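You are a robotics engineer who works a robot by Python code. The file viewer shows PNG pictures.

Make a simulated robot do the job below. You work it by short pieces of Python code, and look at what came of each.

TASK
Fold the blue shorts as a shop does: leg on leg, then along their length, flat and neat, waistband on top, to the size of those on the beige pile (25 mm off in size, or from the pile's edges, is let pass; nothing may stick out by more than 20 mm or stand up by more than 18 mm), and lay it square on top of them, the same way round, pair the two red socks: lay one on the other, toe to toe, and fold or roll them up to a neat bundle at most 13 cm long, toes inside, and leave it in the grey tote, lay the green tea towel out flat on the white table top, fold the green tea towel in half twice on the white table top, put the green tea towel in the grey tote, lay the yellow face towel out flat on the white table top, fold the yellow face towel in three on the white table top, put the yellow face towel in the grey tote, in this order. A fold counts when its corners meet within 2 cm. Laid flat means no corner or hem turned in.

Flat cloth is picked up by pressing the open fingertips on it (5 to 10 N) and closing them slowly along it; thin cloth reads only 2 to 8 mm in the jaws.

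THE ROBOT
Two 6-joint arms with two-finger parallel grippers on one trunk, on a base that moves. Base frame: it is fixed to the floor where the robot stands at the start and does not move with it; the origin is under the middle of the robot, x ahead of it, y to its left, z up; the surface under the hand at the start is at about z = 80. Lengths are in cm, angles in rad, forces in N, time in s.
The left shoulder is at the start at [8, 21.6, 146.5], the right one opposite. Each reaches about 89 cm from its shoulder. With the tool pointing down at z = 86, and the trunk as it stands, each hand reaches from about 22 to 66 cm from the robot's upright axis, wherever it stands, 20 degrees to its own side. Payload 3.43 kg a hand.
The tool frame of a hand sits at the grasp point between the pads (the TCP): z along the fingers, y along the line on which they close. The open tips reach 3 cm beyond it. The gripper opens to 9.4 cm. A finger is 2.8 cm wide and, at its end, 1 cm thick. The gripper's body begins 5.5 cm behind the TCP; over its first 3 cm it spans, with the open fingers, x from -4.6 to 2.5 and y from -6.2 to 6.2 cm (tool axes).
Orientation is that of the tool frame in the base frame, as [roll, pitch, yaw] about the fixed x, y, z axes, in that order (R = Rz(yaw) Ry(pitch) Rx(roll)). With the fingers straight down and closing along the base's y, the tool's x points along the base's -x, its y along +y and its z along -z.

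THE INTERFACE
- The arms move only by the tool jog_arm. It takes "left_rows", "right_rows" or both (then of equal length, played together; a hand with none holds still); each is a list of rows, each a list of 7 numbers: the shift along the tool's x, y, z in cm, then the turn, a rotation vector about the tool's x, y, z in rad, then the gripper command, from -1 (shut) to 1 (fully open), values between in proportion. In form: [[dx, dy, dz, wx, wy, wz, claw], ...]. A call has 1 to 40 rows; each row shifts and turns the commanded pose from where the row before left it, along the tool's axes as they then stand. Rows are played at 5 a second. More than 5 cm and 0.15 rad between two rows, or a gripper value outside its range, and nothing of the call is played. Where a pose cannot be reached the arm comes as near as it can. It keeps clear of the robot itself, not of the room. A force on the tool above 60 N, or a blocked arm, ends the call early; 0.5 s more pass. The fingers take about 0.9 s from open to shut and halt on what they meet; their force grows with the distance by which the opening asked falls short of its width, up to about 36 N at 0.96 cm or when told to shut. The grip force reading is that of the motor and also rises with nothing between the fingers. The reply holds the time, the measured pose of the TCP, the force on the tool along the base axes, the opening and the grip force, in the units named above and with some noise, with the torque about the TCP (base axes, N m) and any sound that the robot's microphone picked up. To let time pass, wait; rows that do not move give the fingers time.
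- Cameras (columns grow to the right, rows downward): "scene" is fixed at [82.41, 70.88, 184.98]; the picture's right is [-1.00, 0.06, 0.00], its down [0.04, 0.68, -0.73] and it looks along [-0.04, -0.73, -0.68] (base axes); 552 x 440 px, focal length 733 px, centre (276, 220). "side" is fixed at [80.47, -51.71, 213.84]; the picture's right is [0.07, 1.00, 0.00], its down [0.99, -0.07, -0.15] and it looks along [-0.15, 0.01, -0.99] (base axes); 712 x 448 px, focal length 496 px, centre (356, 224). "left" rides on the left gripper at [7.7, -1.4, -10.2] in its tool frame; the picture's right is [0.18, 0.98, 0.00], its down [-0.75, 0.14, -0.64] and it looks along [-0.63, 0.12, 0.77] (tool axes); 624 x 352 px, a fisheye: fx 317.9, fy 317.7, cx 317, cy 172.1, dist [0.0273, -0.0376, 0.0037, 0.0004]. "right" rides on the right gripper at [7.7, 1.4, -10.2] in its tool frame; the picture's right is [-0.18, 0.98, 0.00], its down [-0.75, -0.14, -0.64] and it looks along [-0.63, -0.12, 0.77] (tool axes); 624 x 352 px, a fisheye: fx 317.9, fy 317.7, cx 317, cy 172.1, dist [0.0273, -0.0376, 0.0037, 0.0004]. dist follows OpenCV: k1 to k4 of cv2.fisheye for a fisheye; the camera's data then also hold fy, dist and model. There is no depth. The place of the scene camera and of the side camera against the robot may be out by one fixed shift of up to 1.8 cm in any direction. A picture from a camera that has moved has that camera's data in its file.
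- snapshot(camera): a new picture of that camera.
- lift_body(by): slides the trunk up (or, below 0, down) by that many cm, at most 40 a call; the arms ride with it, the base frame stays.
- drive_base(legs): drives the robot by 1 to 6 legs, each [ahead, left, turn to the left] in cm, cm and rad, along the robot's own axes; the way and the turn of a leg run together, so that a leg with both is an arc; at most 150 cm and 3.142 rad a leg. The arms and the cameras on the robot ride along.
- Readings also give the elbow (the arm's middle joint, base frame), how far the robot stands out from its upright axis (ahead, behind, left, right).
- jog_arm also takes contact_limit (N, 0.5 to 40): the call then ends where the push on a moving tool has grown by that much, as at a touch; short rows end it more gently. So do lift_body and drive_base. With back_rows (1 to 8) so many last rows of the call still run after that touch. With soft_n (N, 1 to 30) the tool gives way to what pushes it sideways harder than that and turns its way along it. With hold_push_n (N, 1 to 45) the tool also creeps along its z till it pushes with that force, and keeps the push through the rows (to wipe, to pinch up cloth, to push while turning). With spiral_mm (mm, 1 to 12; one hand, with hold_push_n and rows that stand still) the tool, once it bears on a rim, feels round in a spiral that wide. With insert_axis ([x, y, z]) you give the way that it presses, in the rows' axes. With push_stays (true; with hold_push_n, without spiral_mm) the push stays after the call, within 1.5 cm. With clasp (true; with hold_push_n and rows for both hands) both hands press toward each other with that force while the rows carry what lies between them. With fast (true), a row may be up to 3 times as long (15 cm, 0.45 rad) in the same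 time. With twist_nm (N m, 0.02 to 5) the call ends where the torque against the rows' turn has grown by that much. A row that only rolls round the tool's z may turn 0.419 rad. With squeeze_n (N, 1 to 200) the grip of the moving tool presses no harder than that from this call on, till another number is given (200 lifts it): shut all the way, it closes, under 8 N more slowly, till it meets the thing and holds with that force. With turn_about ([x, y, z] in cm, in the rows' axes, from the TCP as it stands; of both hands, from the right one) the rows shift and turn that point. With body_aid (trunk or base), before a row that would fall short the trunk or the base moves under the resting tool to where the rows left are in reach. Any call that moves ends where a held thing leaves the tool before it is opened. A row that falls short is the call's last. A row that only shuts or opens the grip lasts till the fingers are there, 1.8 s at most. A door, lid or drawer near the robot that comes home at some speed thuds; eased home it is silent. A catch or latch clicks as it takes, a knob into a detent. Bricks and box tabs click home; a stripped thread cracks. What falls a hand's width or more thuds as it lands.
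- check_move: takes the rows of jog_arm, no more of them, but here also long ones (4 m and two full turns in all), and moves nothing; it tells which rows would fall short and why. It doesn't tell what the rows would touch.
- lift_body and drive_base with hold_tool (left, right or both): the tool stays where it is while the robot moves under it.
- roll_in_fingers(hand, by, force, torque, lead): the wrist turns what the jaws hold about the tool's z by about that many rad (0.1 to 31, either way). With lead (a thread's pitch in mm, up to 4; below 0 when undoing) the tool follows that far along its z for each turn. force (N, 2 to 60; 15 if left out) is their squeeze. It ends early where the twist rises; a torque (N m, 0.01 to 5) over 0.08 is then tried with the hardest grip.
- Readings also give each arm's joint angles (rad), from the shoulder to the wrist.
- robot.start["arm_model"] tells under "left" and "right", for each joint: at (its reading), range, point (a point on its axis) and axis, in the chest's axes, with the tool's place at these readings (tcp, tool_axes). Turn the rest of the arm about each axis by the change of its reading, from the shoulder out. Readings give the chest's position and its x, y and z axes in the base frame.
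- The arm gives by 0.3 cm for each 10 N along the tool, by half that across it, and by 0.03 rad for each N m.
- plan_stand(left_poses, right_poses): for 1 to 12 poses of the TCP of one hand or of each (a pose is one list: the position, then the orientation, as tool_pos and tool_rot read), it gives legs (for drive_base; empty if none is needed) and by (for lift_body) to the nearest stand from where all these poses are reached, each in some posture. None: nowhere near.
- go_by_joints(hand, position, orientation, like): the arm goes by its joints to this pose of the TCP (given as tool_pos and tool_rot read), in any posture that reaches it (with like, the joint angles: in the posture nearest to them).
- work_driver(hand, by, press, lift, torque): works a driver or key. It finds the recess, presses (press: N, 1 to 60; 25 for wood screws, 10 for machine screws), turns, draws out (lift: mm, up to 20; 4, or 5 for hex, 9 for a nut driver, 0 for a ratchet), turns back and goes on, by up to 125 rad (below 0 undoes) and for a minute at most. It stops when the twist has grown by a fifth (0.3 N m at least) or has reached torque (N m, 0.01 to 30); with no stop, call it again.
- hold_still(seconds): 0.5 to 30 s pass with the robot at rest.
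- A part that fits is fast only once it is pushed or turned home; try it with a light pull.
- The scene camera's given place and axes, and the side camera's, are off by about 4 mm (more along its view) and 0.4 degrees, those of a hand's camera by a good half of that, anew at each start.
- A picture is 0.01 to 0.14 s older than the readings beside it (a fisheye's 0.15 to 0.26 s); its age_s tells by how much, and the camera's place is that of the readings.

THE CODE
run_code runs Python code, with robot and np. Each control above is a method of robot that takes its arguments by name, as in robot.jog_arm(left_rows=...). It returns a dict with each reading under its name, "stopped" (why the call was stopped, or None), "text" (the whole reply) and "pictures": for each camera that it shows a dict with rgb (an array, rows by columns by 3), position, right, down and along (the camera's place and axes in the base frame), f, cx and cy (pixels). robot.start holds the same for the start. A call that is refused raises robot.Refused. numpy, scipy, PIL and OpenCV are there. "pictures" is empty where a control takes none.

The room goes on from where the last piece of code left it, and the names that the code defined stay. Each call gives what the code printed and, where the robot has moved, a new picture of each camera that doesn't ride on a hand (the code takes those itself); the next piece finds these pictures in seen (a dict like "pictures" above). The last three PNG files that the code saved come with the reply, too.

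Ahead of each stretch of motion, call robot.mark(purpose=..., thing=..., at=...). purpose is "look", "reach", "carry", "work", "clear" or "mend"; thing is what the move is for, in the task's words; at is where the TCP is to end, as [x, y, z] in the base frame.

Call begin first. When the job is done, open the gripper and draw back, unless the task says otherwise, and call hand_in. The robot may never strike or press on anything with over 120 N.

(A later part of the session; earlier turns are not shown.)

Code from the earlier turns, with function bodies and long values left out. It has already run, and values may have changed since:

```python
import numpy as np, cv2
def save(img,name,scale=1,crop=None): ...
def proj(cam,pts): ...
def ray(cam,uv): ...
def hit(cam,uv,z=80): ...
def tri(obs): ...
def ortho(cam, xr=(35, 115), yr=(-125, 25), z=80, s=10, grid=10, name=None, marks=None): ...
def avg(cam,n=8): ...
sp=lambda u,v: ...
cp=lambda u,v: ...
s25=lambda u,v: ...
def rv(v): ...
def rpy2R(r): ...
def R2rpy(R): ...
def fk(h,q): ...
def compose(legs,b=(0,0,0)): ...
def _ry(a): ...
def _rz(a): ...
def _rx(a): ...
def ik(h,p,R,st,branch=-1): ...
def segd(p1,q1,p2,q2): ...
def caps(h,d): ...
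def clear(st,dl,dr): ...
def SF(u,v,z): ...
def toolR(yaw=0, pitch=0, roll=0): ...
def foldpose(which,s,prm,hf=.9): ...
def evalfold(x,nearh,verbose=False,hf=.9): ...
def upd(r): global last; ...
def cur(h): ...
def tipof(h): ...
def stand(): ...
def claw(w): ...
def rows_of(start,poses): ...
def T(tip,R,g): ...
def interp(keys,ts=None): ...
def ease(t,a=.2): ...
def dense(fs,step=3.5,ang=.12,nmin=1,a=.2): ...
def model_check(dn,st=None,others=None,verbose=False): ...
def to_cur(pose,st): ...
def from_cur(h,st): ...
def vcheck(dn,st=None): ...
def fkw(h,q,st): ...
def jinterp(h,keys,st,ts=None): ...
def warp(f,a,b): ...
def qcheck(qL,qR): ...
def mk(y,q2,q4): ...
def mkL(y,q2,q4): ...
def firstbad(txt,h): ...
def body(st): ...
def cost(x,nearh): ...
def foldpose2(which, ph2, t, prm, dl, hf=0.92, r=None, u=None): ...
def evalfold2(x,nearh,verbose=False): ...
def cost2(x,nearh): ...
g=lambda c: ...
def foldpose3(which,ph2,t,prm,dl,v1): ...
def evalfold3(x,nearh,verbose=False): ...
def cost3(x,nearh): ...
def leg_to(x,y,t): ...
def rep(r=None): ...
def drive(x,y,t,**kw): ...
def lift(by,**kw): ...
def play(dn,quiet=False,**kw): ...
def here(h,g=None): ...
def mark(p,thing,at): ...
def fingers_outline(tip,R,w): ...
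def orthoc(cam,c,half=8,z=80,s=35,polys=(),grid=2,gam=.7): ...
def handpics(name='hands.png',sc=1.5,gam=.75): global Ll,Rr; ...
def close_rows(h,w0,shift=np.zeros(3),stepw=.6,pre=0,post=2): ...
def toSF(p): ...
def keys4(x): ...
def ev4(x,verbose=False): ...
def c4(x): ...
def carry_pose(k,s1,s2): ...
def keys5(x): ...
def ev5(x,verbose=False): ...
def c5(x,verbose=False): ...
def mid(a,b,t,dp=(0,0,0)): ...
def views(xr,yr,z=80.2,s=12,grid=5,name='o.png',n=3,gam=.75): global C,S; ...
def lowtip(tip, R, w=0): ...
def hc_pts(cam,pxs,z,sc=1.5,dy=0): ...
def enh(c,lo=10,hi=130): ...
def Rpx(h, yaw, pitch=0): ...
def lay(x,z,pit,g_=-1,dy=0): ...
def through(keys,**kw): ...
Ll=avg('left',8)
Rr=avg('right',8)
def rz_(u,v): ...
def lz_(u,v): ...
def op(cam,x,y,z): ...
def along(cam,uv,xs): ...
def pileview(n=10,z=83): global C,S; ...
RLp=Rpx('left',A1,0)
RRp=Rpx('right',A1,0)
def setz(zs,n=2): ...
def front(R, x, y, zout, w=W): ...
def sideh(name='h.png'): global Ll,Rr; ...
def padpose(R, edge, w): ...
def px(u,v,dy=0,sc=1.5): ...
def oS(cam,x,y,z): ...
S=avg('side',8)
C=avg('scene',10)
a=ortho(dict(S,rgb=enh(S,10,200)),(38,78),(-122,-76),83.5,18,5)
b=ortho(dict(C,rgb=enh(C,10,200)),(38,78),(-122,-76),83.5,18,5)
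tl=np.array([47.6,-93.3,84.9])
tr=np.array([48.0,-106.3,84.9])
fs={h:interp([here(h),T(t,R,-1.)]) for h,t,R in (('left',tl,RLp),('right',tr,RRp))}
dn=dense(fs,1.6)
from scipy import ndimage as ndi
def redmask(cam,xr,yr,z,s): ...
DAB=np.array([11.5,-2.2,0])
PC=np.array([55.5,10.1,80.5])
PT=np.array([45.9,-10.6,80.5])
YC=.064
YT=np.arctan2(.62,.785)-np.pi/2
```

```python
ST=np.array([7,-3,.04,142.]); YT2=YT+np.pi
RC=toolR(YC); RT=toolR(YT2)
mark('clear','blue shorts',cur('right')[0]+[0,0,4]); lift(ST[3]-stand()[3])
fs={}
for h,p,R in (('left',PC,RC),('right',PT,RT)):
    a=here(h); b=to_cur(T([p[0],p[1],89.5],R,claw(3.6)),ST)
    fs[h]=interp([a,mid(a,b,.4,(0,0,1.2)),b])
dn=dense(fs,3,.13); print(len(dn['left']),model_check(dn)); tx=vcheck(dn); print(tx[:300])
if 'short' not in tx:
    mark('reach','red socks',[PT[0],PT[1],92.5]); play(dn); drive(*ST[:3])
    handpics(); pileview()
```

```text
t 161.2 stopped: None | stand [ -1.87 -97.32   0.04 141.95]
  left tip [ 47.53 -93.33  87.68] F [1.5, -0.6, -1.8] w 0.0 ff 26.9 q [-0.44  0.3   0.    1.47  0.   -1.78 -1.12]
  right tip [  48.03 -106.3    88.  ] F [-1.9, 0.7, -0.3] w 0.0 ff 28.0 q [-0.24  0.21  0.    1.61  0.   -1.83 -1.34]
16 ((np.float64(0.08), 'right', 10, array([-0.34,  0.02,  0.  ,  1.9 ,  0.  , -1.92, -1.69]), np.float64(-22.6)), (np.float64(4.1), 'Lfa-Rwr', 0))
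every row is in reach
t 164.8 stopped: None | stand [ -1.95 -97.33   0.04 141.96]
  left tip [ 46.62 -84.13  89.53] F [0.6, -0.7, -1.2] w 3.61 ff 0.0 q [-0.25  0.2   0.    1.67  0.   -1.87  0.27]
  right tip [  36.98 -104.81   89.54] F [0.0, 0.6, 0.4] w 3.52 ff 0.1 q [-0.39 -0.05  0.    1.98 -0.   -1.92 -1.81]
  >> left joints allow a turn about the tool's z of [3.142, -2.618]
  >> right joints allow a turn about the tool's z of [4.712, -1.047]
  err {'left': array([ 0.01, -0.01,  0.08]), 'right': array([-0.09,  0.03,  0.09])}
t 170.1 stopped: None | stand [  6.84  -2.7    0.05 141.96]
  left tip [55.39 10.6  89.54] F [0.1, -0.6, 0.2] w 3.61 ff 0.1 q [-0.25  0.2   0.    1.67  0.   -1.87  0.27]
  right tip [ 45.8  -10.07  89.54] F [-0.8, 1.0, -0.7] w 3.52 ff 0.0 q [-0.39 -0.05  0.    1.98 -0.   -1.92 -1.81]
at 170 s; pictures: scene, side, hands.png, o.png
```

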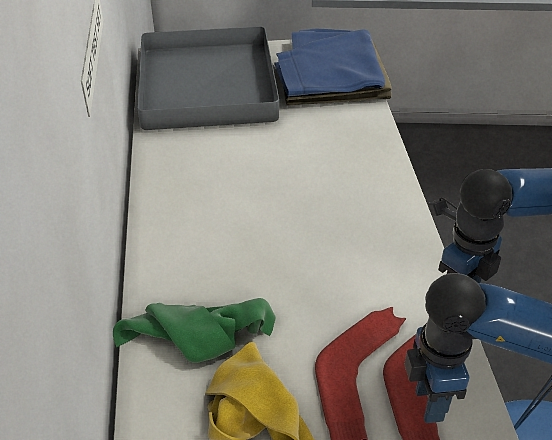

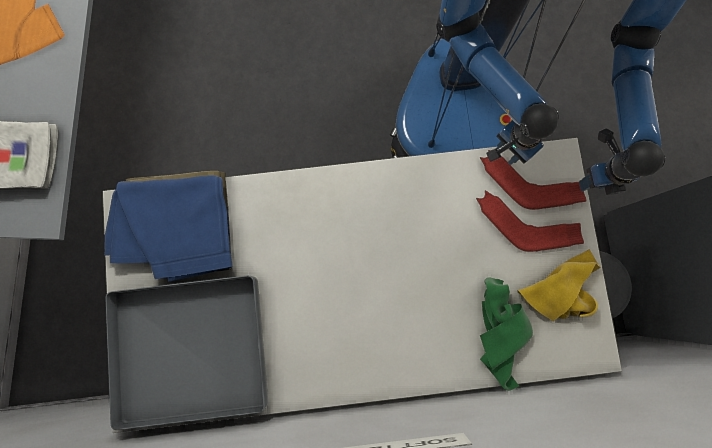

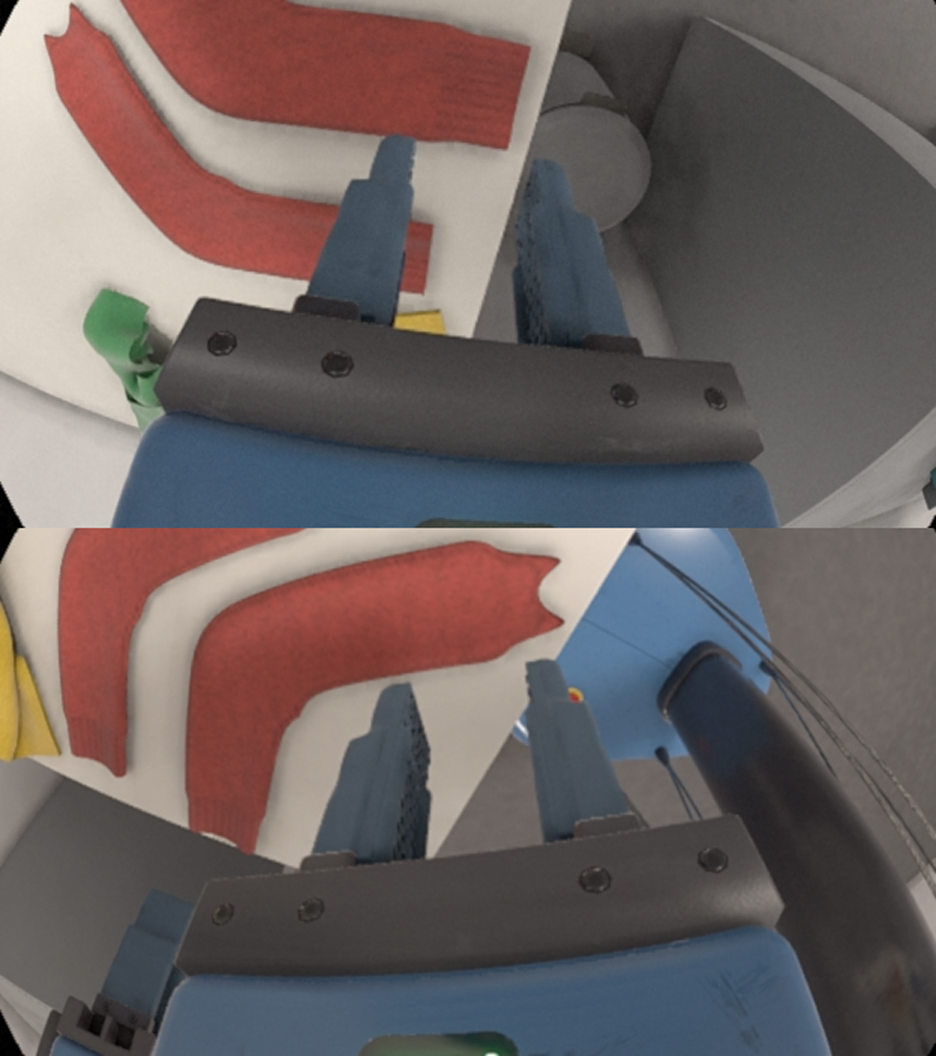

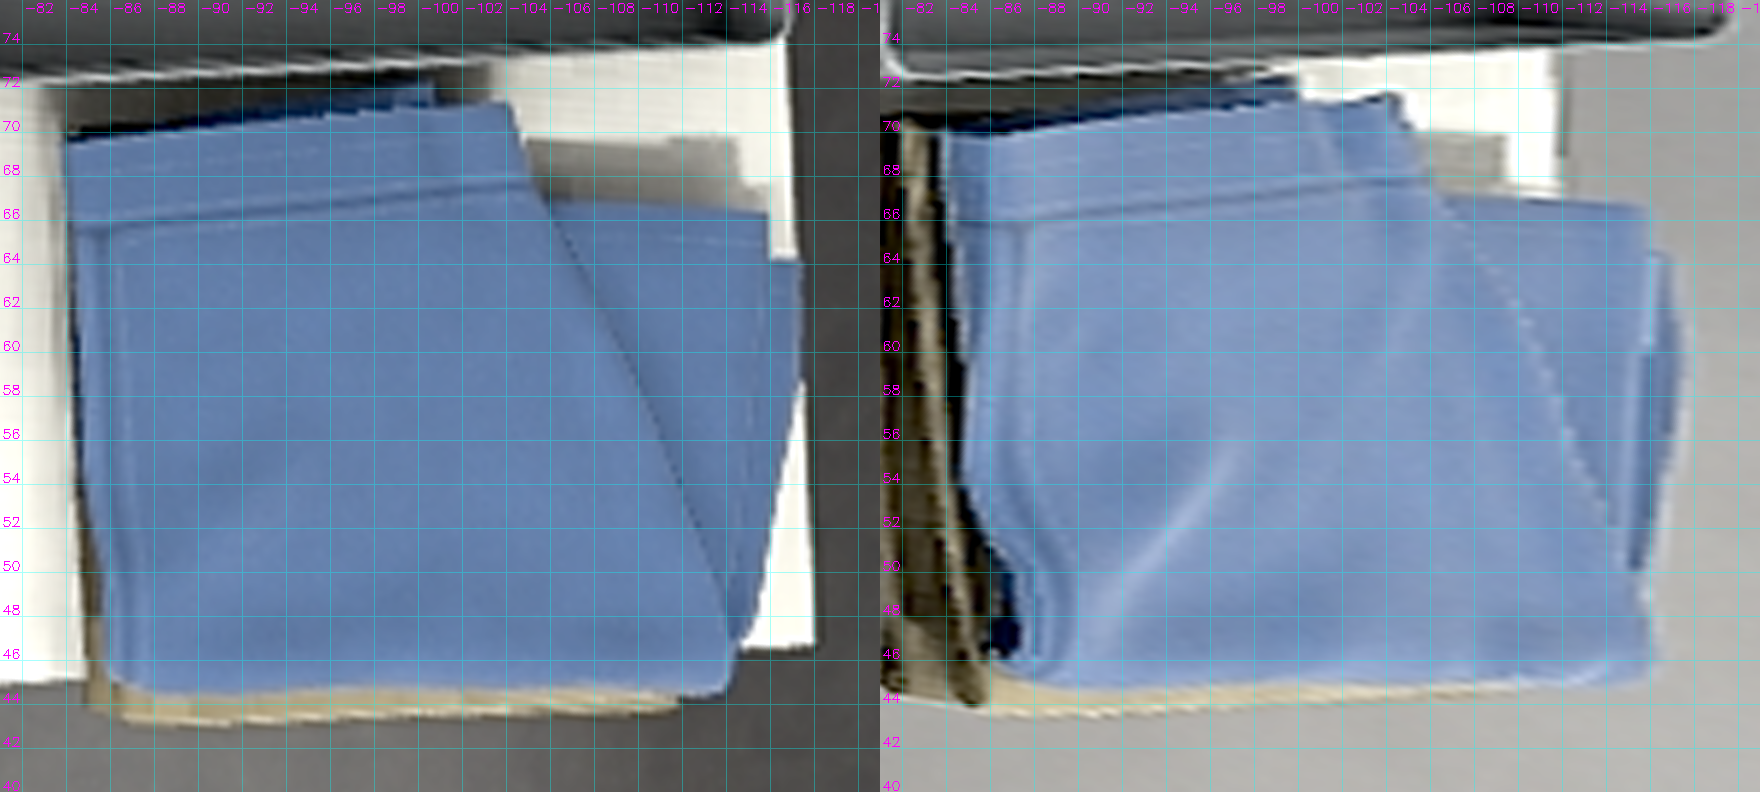

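```python
a=orthoc(Ll,(56,8),8,80.3,45,fingers_outline(PC,RC,3.6))
b=orthoc(Rr,(47,-9),8,80.3,45,fingers_outline(PT,RT,3.6))
save(np.hstack([a,b]),'o.png')
save(np.vstack([enh(Ll,10,230)[0:140,0:400],enh(Rr,10,230)[0:140,0:400]]),'h.png',3.5)
```

```text
at 170 s; pictures: o.png, h.png
```

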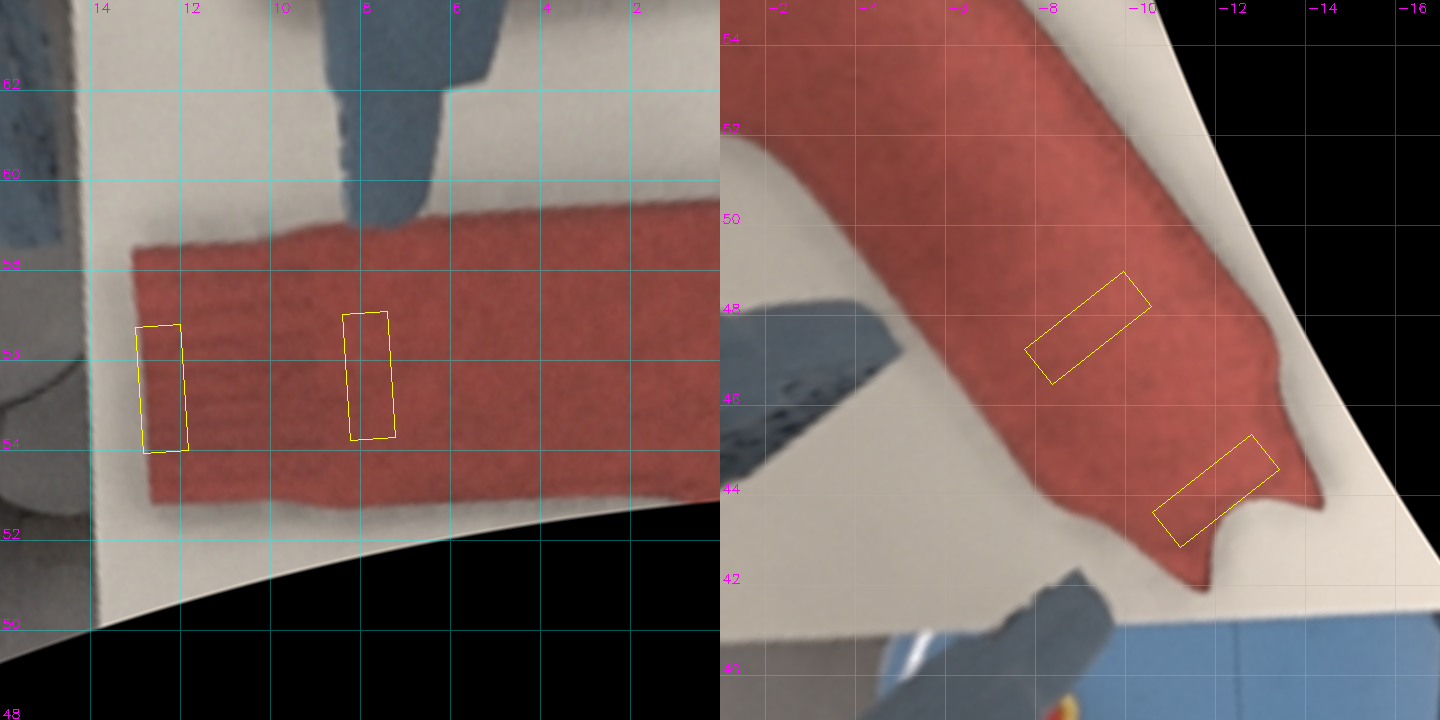

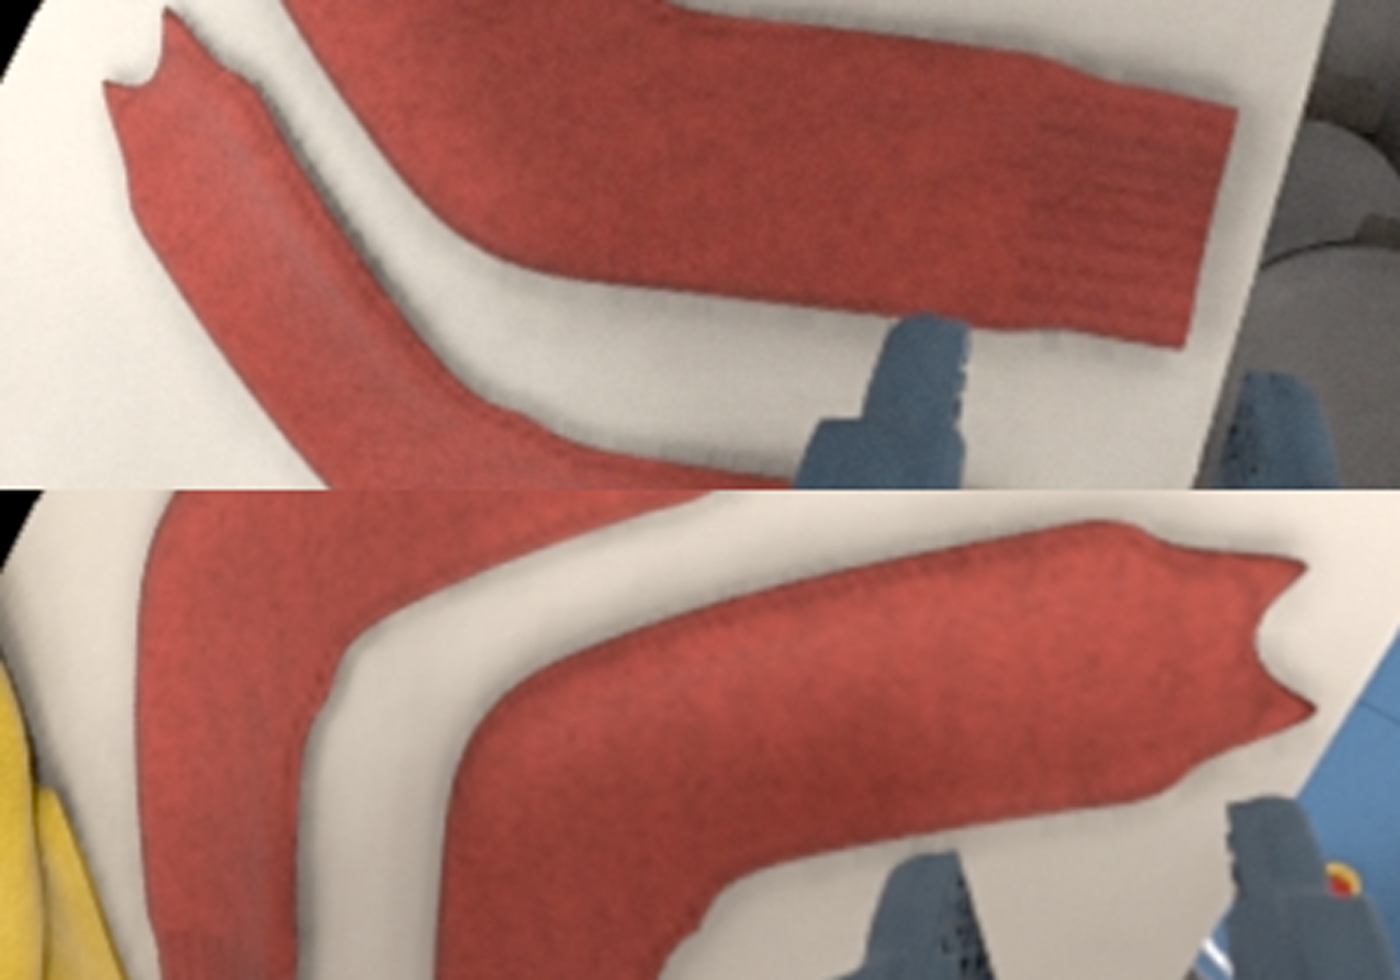

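```python
PC=np.array([55.5,9.7,80.5]); PT=np.array([46.1,-10.4,80.5])
UL=np.array([np.sin(YC),-np.cos(YC),0]); UF=np.array([-.785,-.62,0])   # cuff->heel, heel->toe
fs={h:interp([here(h),T([p[0],p[1],81.3],R,claw(3.6))]) for h,p,R in (('left',PC,RC),('right',PT,RT))}
dn=dense(fs,2.2); mark('reach','red socks',PT+[0,0,3]); play(dn)
dn={'left':close_rows('left',3.6,UL*1.7,.5,pre=7),'right':close_rows('right',3.6,-UF*1.7,.5,pre=7)}
r=play(dn,hold_push_n=7); handpics()
```

```text
t 172.1 stopped: None | stand [  6.86  -2.57   0.05 141.96]
  left tip [55.48  9.75 81.37] F [0.6, -0.5, -0.1] w 3.61 ff 0.0 q [-0.27  0.2   0.    1.42  0.   -1.61  0.29]
  right tip [ 46.1  -10.34  81.31] F [0.0, 1.1, -0.2] w 3.52 ff 0.0 q [-0.37 -0.07  0.    1.74 -0.   -1.66 -1.83]
  >> left joints allow a turn about the tool's z of [3.142, -2.618]
  >> right joints allow a turn about the tool's z of [4.712, -1.047]
  err {'left': array([-0.03,  0.05,  0.07]), 'right': array([-0.01,  0.06,  0.01])}
t 180.4 stopped: None | stand [  6.74  -2.57   0.05 141.96]
  left tip [55.57  8.16 80.24] F [1.3, 1.1, 5.1] w 0.42 ff 5.2 q [-0.31  0.22  0.    1.35 -0.   -1.57  0.33]
  right tip [47.29 -9.33 80.26] F [-1.4, -1.8, 6.2] w 0.42 ff 6.0 q [-0.38 -0.03  0.    1.66  0.   -1.62 -1.81]
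  >> left joints allow a turn about the tool's z of [3.316, -2.618]
  >> right joints allow a turn about the tool's z of [4.712, -1.047]
  err {'left': array([-0.01, -0.04, -1.13]), 'right': array([-0.04,  0.03, -1.05])}
at 180 s; pictures: scene, side, hands.png
```

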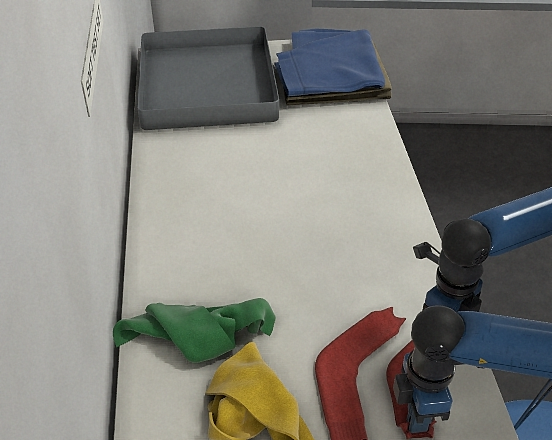

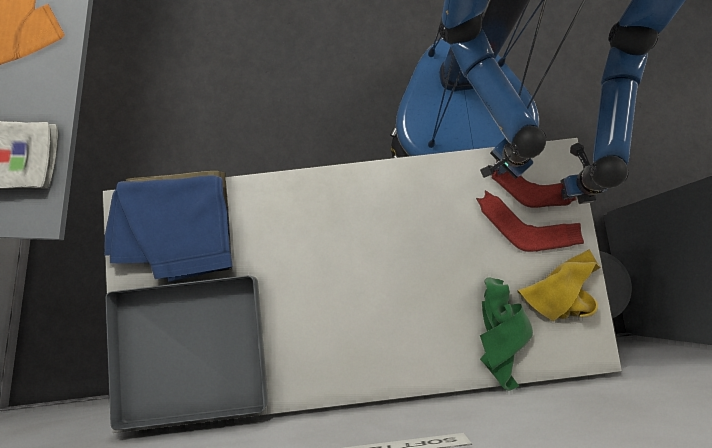

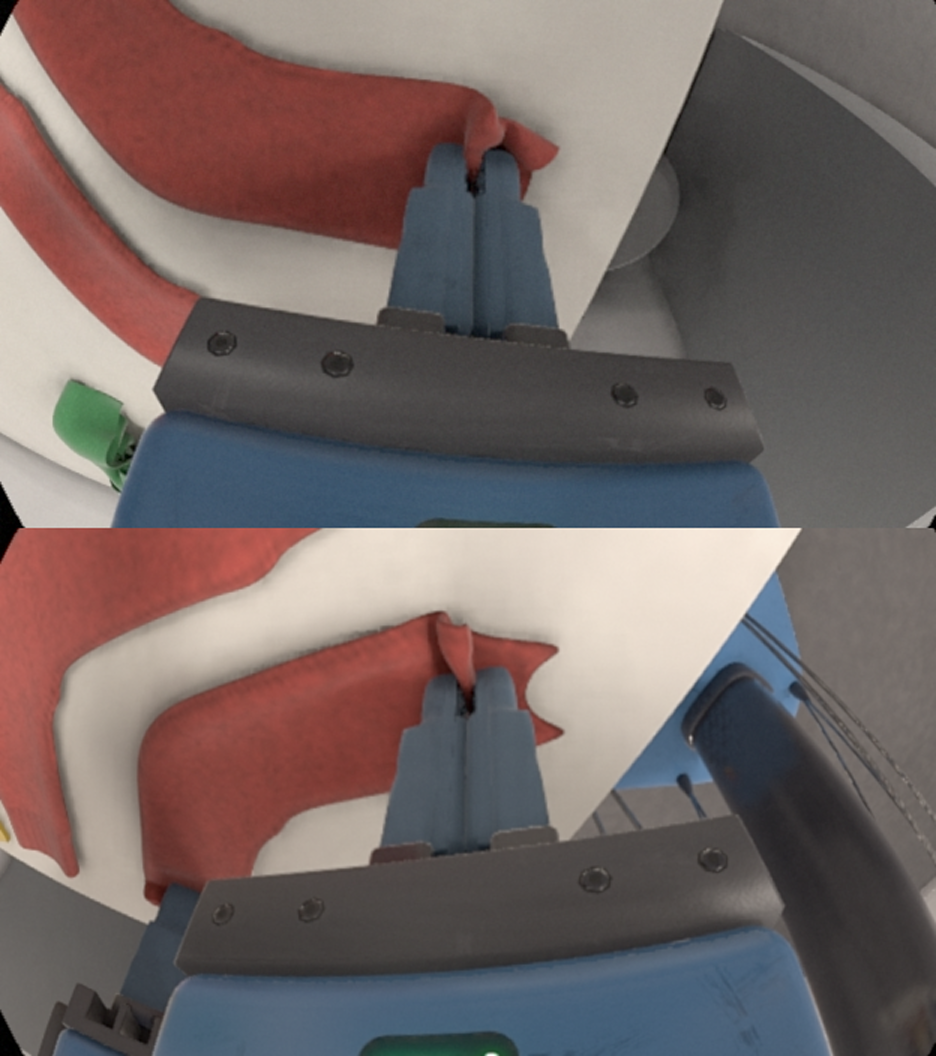

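```python
GA={h:tipof(h).copy() for h in ('left','right')}; DAB=np.array([11.45,-2.25,0])
fs={}
for h,R in (('left',RC),('right',RT)):
    a=here(h,-1.); t=GA[h]
    fs[h]=interp([a,T(t+[.3,-.1,3.5],R,-1.),T(t+[2.5,-.6,7.5],R,-1.),T(t+DAB*.8+[0,0,8.5],R,-1.)])
dn=dense(fs,1.6); print(len(dn['left']),model_check(dn))
mark('carry','red socks',GA['right']+DAB+[0,0,3.3]); play(dn)
handpics(); views((40,76),(-20,16),80.3,20,2)
```

```text
14 ((np.float64(0.14), 'right', 8, array([-0.32,  0.08,  0.  ,  1.78, -0.  , -1.86, -1.88]), np.float64(-19.7)), (np.float64(5.9), 'Lgb-Rgb', 13))
t 183.7 stopped: None | stand [  6.84  -2.57   0.05 141.96]
  left tip [64.76  6.41 88.47] F [0.4, 0.2, -0.9] w 0.42 ff 5.5 q [-0.29  0.5   0.    1.19  0.   -1.69  0.31]
  right tip [ 56.5  -11.17  88.45] F [-1.7, 0.4, 0.5] w 0.42 ff 5.6 q [-0.26  0.21  0.    1.63 -0.   -1.84 -1.94]
  >> left joints allow a turn about the tool's z of [3.316, -2.618]
  >> right joints allow a turn about the tool's z of [4.887, -1.047]
  err {'left': array([ 0.03,  0.07, -0.27]), 'right': array([ 0.05, -0.03, -0.31])}
at 184 s; pictures: scene, side, hands.png, o.png
```

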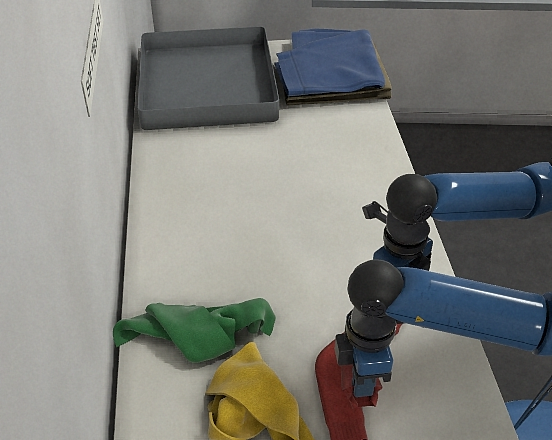

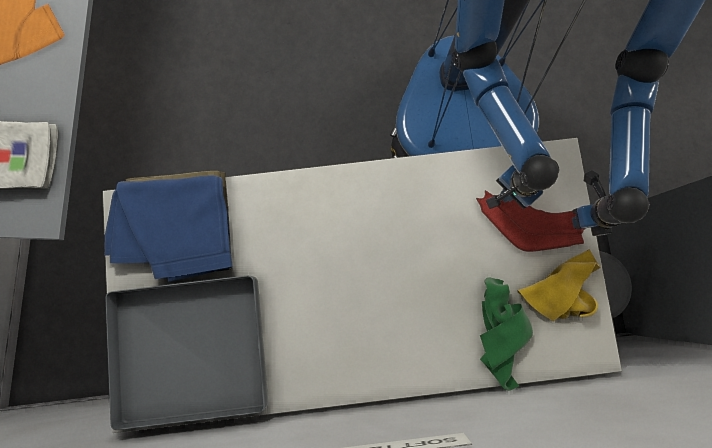

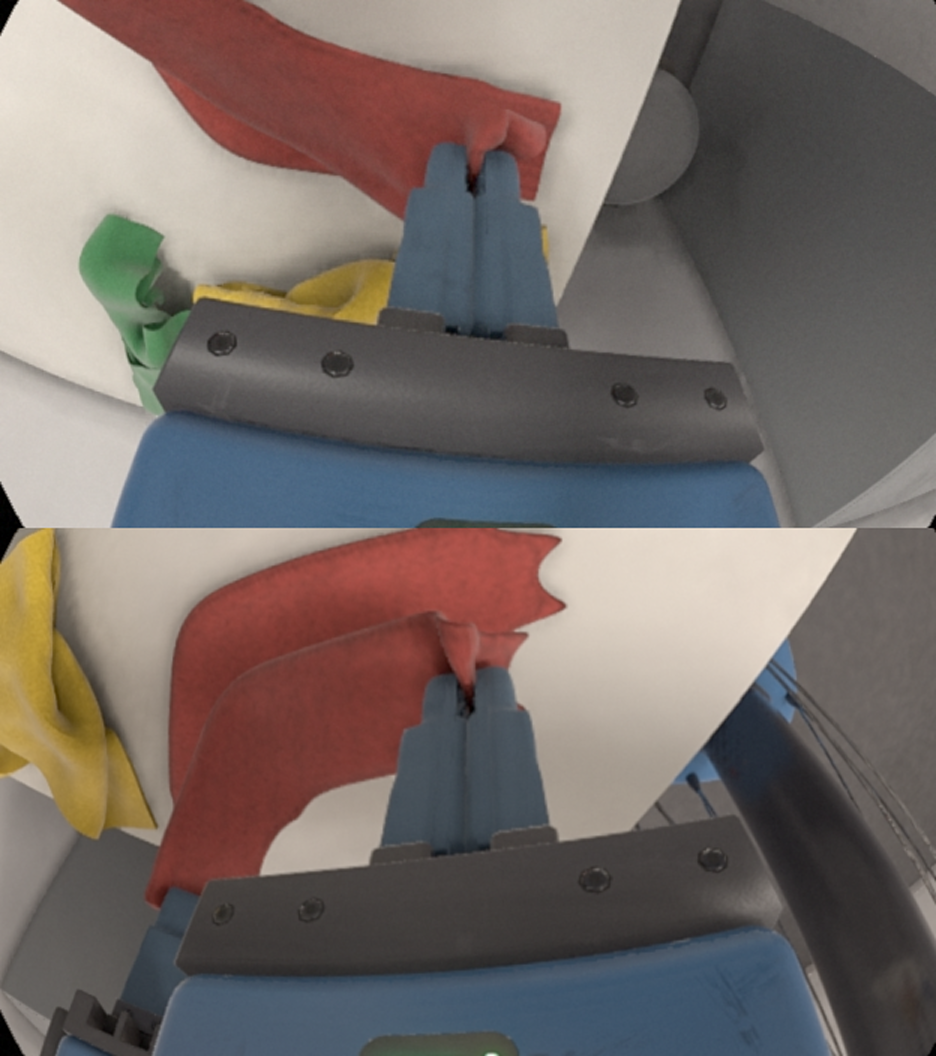

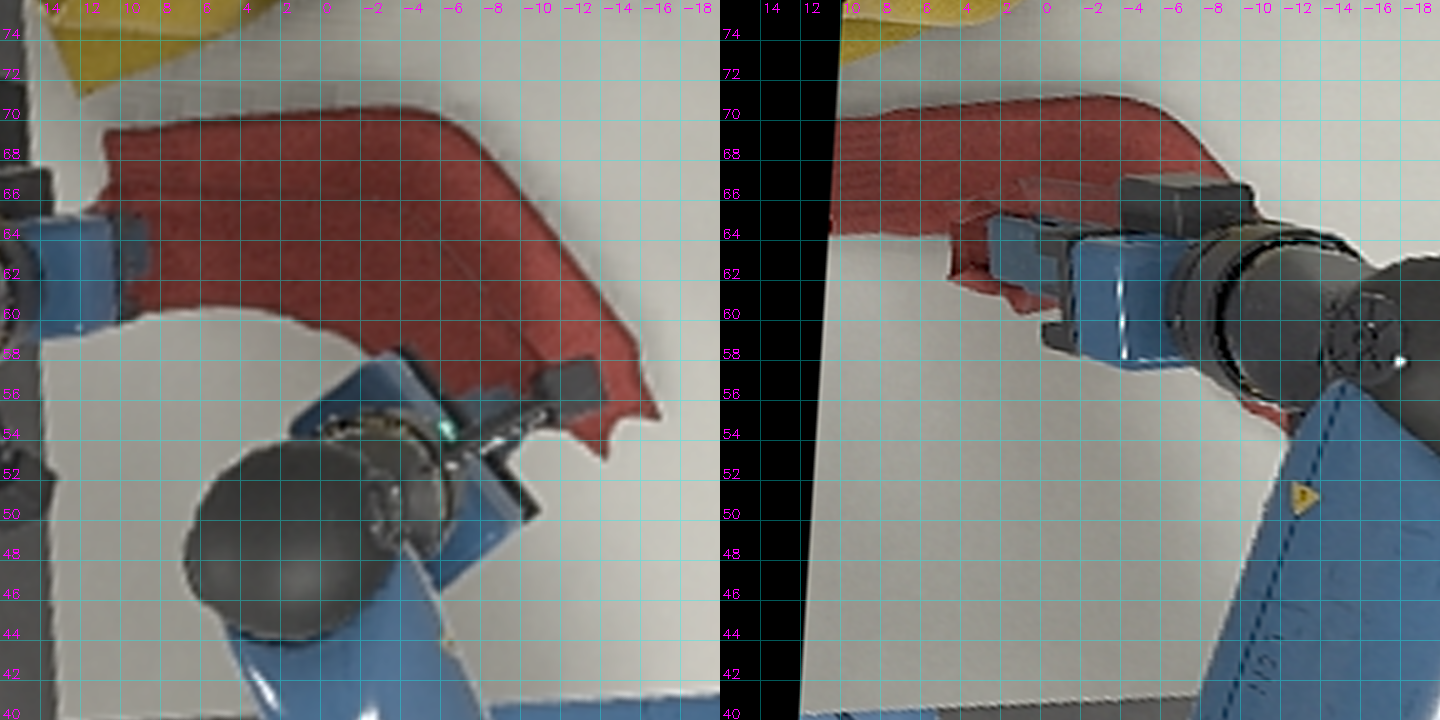

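```python
for z in (83,84,85,86,87,88):
    print(z,hit(Rr,px(235,680,528),z).round(1),hit(S,proj(S,[65.8,-5.3,80.3]),z).round(1),hit(Ll,px(200,100),z).round(1))
print('B heel',hit(Rr,px(195,607,528),80.3).round(1))
cc=dict(S,rgb=np.clip((S['rgb']-40)*3,0,255)); ortho(cc,(50,74),(-18,14),85,35,2,'o.png');
```

```text
83 [65.9 -4.9 83. ] [66.1 -6.2 83. ] [66.4 -6.1 83. ]
84 [65.6 -5.6 84. ] [66.2 -6.6 84. ] [65.9 -5.5 84. ]
85 [65.3 -6.3 85. ] [66.3 -6.9 85. ] [65.4 -5.  85. ]
86 [65. -7. 86.] [66.4 -7.3 86. ] [64.9 -4.4 86. ]
87 [64.6 -7.7 87. ] [66.5 -7.6 87. ] [64.4 -3.8 87. ]
88 [64.3 -8.4 88. ] [66.7 -8.  88. ] [63.9 -3.2 88. ]
B heel [69.9 -6.2 80.3]
at 184 s; pictures: o.png
```

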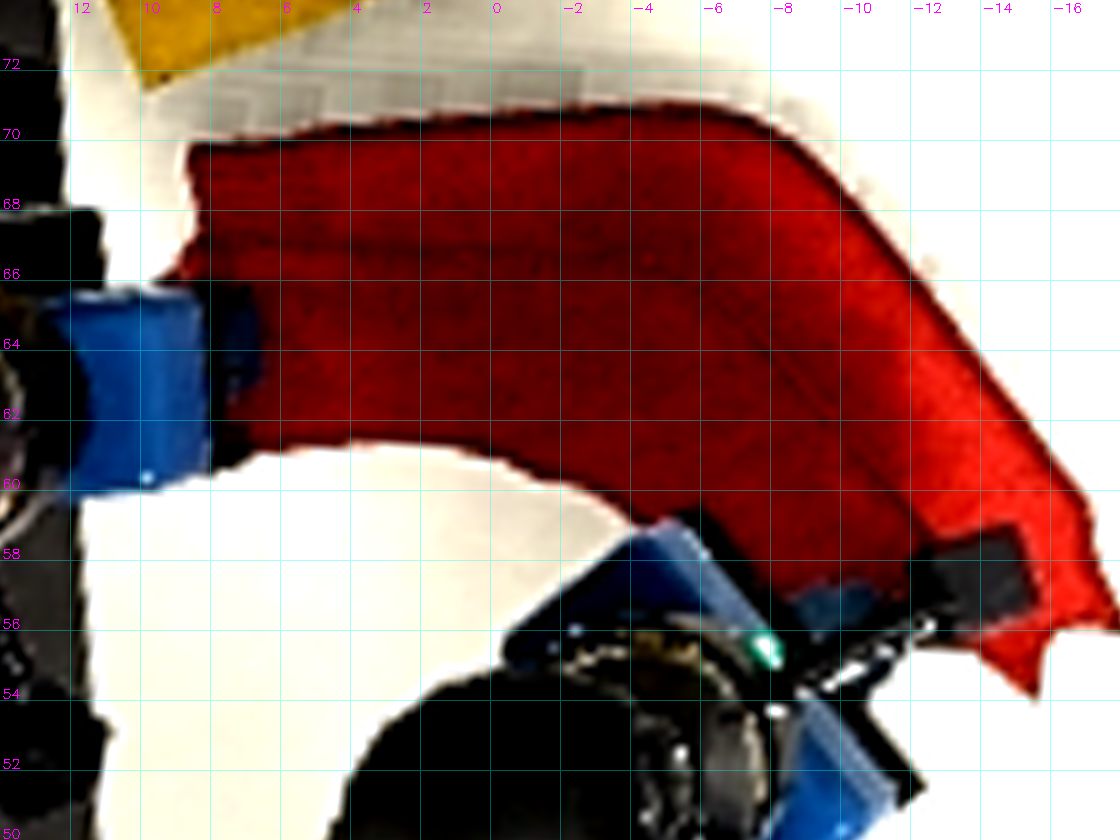

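```python
nrm=np.array([.9,-.43,0]); fs={}
for h,R in (('left',RC),('right',RT)):
    a=here(h,-1.); t=GA[h]+DAB; t[2]=0
    fs[h]=interp([a,T(t+nrm*1.0+[0,0,87.3],R,-1.),T(t+nrm*1.7+[0,0,85.2],R,-1.),T(t+nrm*.7+[0,0,83.2],R,-1.),T(t+nrm*.1+[0,0,81.6],R,-1.),T(t+[0,0,80.6],R,-1.)])
dn=dense(fs,1.2); print(len(dn['left']),model_check(dn))
mark('carry','red socks',GA['right']+DAB+[0,0,3.3]); play(dn)
handpics()
```

```text
13 ((np.float64(0.17), 'left', 12, array([-0.29,  0.65,  0.  ,  0.67,  0.  , -1.32,  0.31]), np.float64(-1.7)), (np.float64(5.9), 'Lgb-Rgb', 12))
t 186.7 stopped: None | stand [  6.84  -2.57   0.05 141.96]
  left tip [67.01  5.88 80.54] F [0.2, 1.5, 0.7] w 0.42 ff 5.5 q [-0.3   0.66  0.    0.66 -0.   -1.32  0.31]
  right tip [ 58.72 -11.54  80.61] F [-0.1, -0.4, 1.2] w 0.42 ff 5.2 q [-0.23  0.26  0.    1.31  0.   -1.57 -1.96]
  >> left joints allow a turn about the tool's z of [3.316, -2.618]
  >> right joints allow a turn about the tool's z of [4.887, -1.047]
  err {'left': array([ 0.  , -0.04, -0.06]), 'right': array([-0.01,  0.03,  0.01])}
at 187 s; pictures: scene, side, hands.png
```

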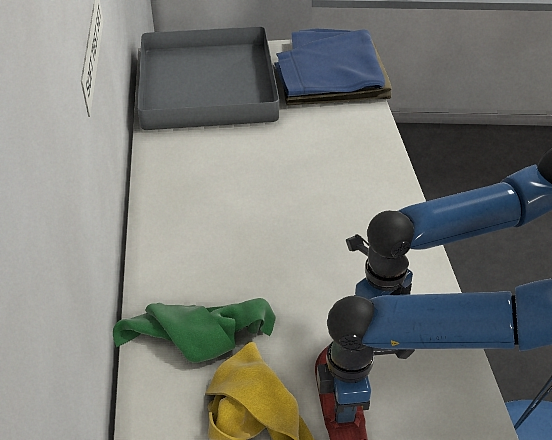

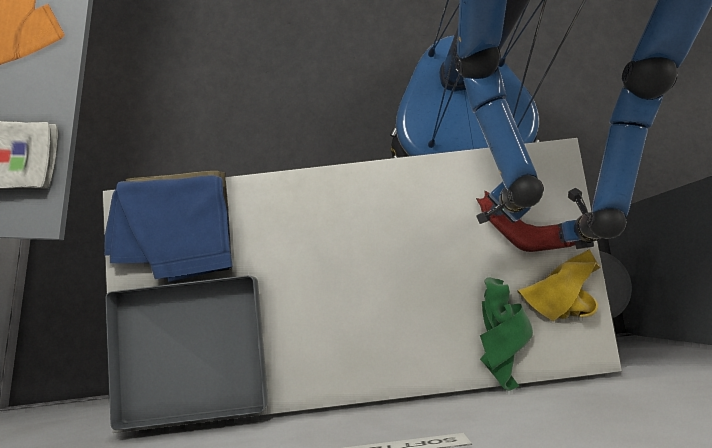

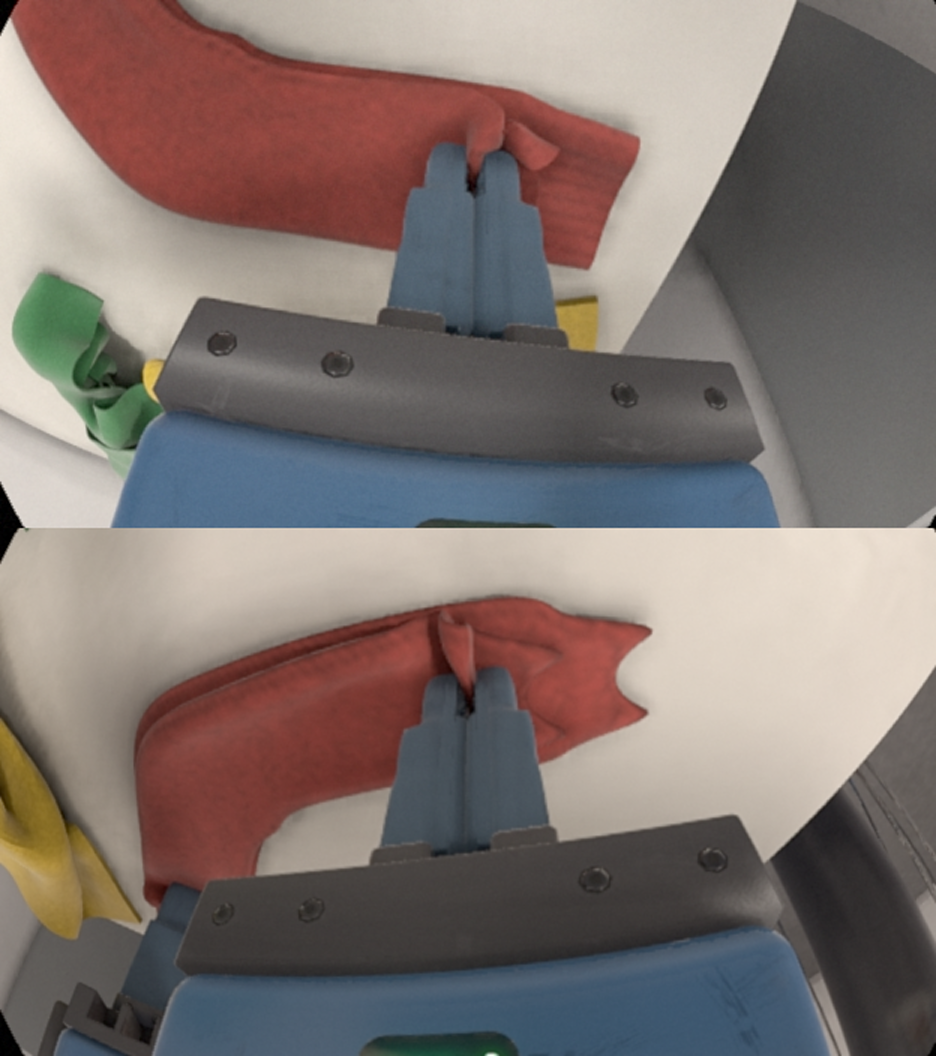

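```python
print('cabinet foot',hit(S,(605,213),0).round(0),hit(S,(612,335),0).round(0))
def open_rows(h,w1,shift,n=6,w0=.4,dz=0):
    p,R=cur(h); return [(p+np.asarray(shift)*max(0,(i-.8))/(n-.8)+[0,0,dz],R,claw(1.0+(w1-1.0)*i/n)) for i in range(1,n+1)]+[(p+np.asarray(shift)+[0,0,dz],R,claw(w1))]
mark('clear','red socks',cur('right')[0]+UF*1.7)
dn={'left':open_rows('left',3.8,-UL*1.7,dz=-.03),'right':open_rows('right',3.8,UF*1.7,dz=-.08)}
r=play(dn); handpics()
```

```text
cabinet foot [50. 60. -0.] [102.  55.   0.]
t 188.5 stopped: None | stand [  6.84  -2.58   0.05 141.96]
  left tip [66.89  7.53 80.56] F [1.1, -1.8, -0.7] w 3.74 ff 0.4 q [-0.26  0.63  0.    0.72 -0.   -1.35  0.28]
  right tip [ 57.36 -12.59  80.58] F [0.3, 1.0, 0.7] w 3.74 ff 0.2 q [-0.22  0.21  0.    1.38  0.   -1.58 -1.98]
  >> left joints allow a turn about the tool's z of [3.142, -2.618]
  >> right joints allow a turn about the tool's z of [4.887, -0.873]
  err {'left': array([-0.02, -0.04,  0.05]), 'right': array([-0.04,  0.  ,  0.05])}
at 189 s; pictures: scene, side, hands.png
```

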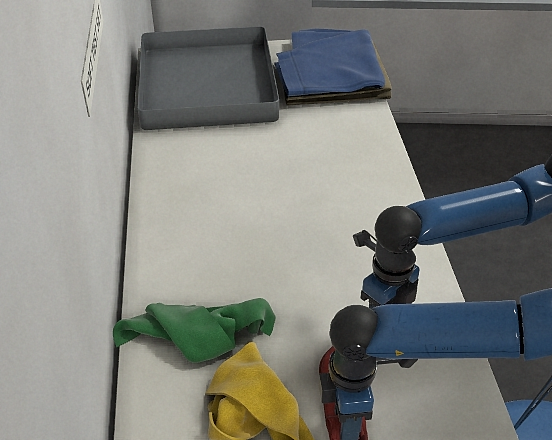

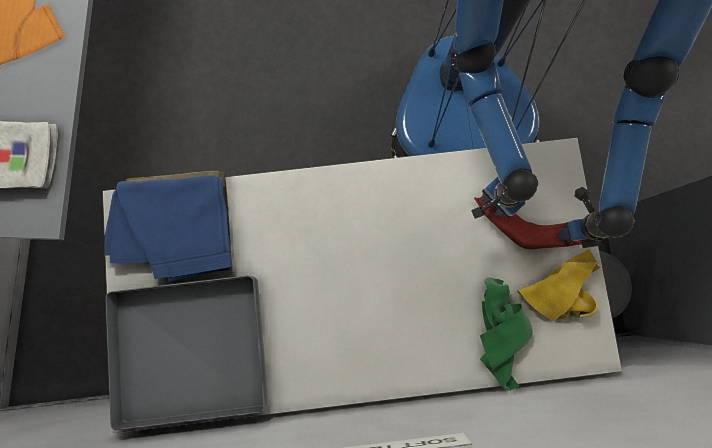

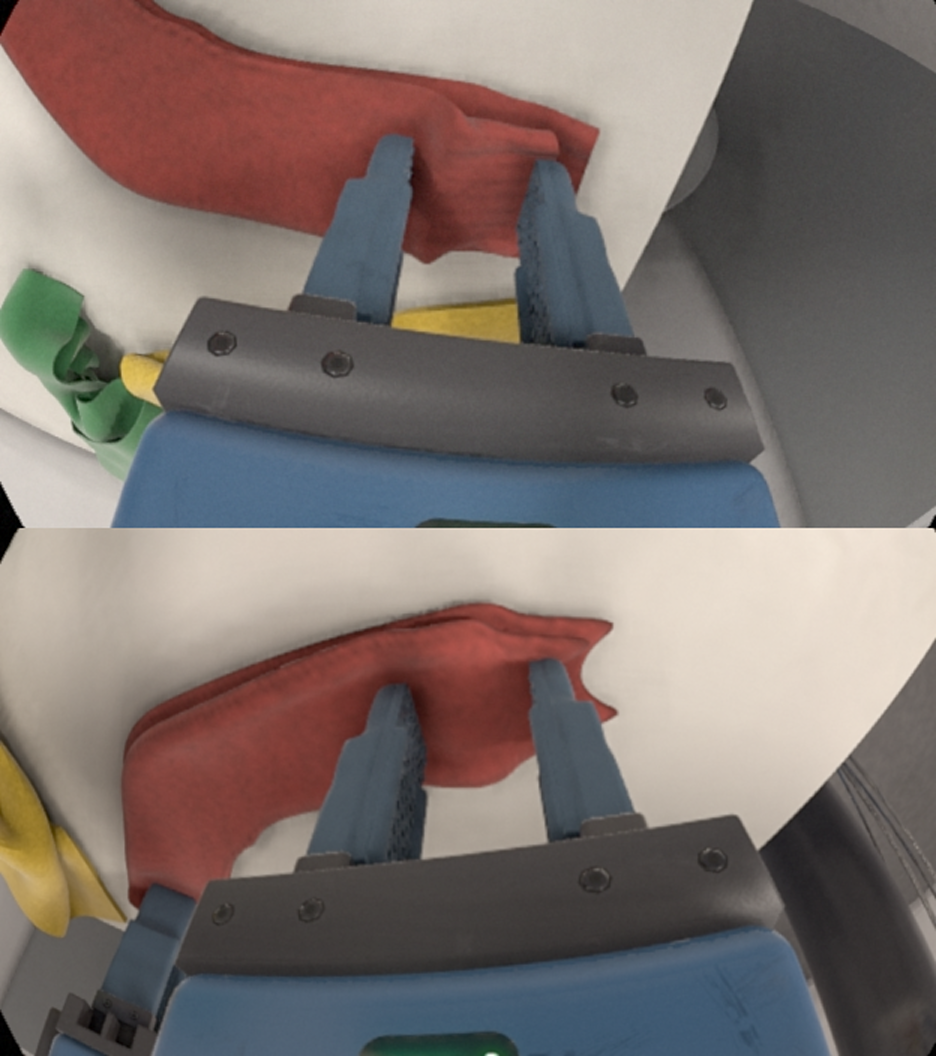

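```python
mark('work','red socks',cur('right')[0]-UF*1.7)
dn={'right':close_rows('right',3.8,-UF*1.7,.55,pre=4)}
r=play(dn,hold_push_n=7); handpics()
```

```text
t 191.8 stopped: None | stand [  6.72  -2.58   0.05 141.96]
  left tip [66.84  7.53 80.61] F [1.2, -1.6, -1.0] w 3.74 ff 0.2 q [-0.26  0.63  0.    0.72 -0.   -1.35  0.28]
  right tip [ 58.54 -11.69  80.42] F [-2.2, -1.0, 6.8] w 0.64 ff 13.6 q [-0.22  0.26  0.    1.31  0.   -1.57 -1.97]
  >> right joints allow a turn about the tool's z of [4.887, -1.047]
  err {'right': array([-0.04, -0.07, -0.16])}
at 192 s; pictures: scene, side, hands.png
```

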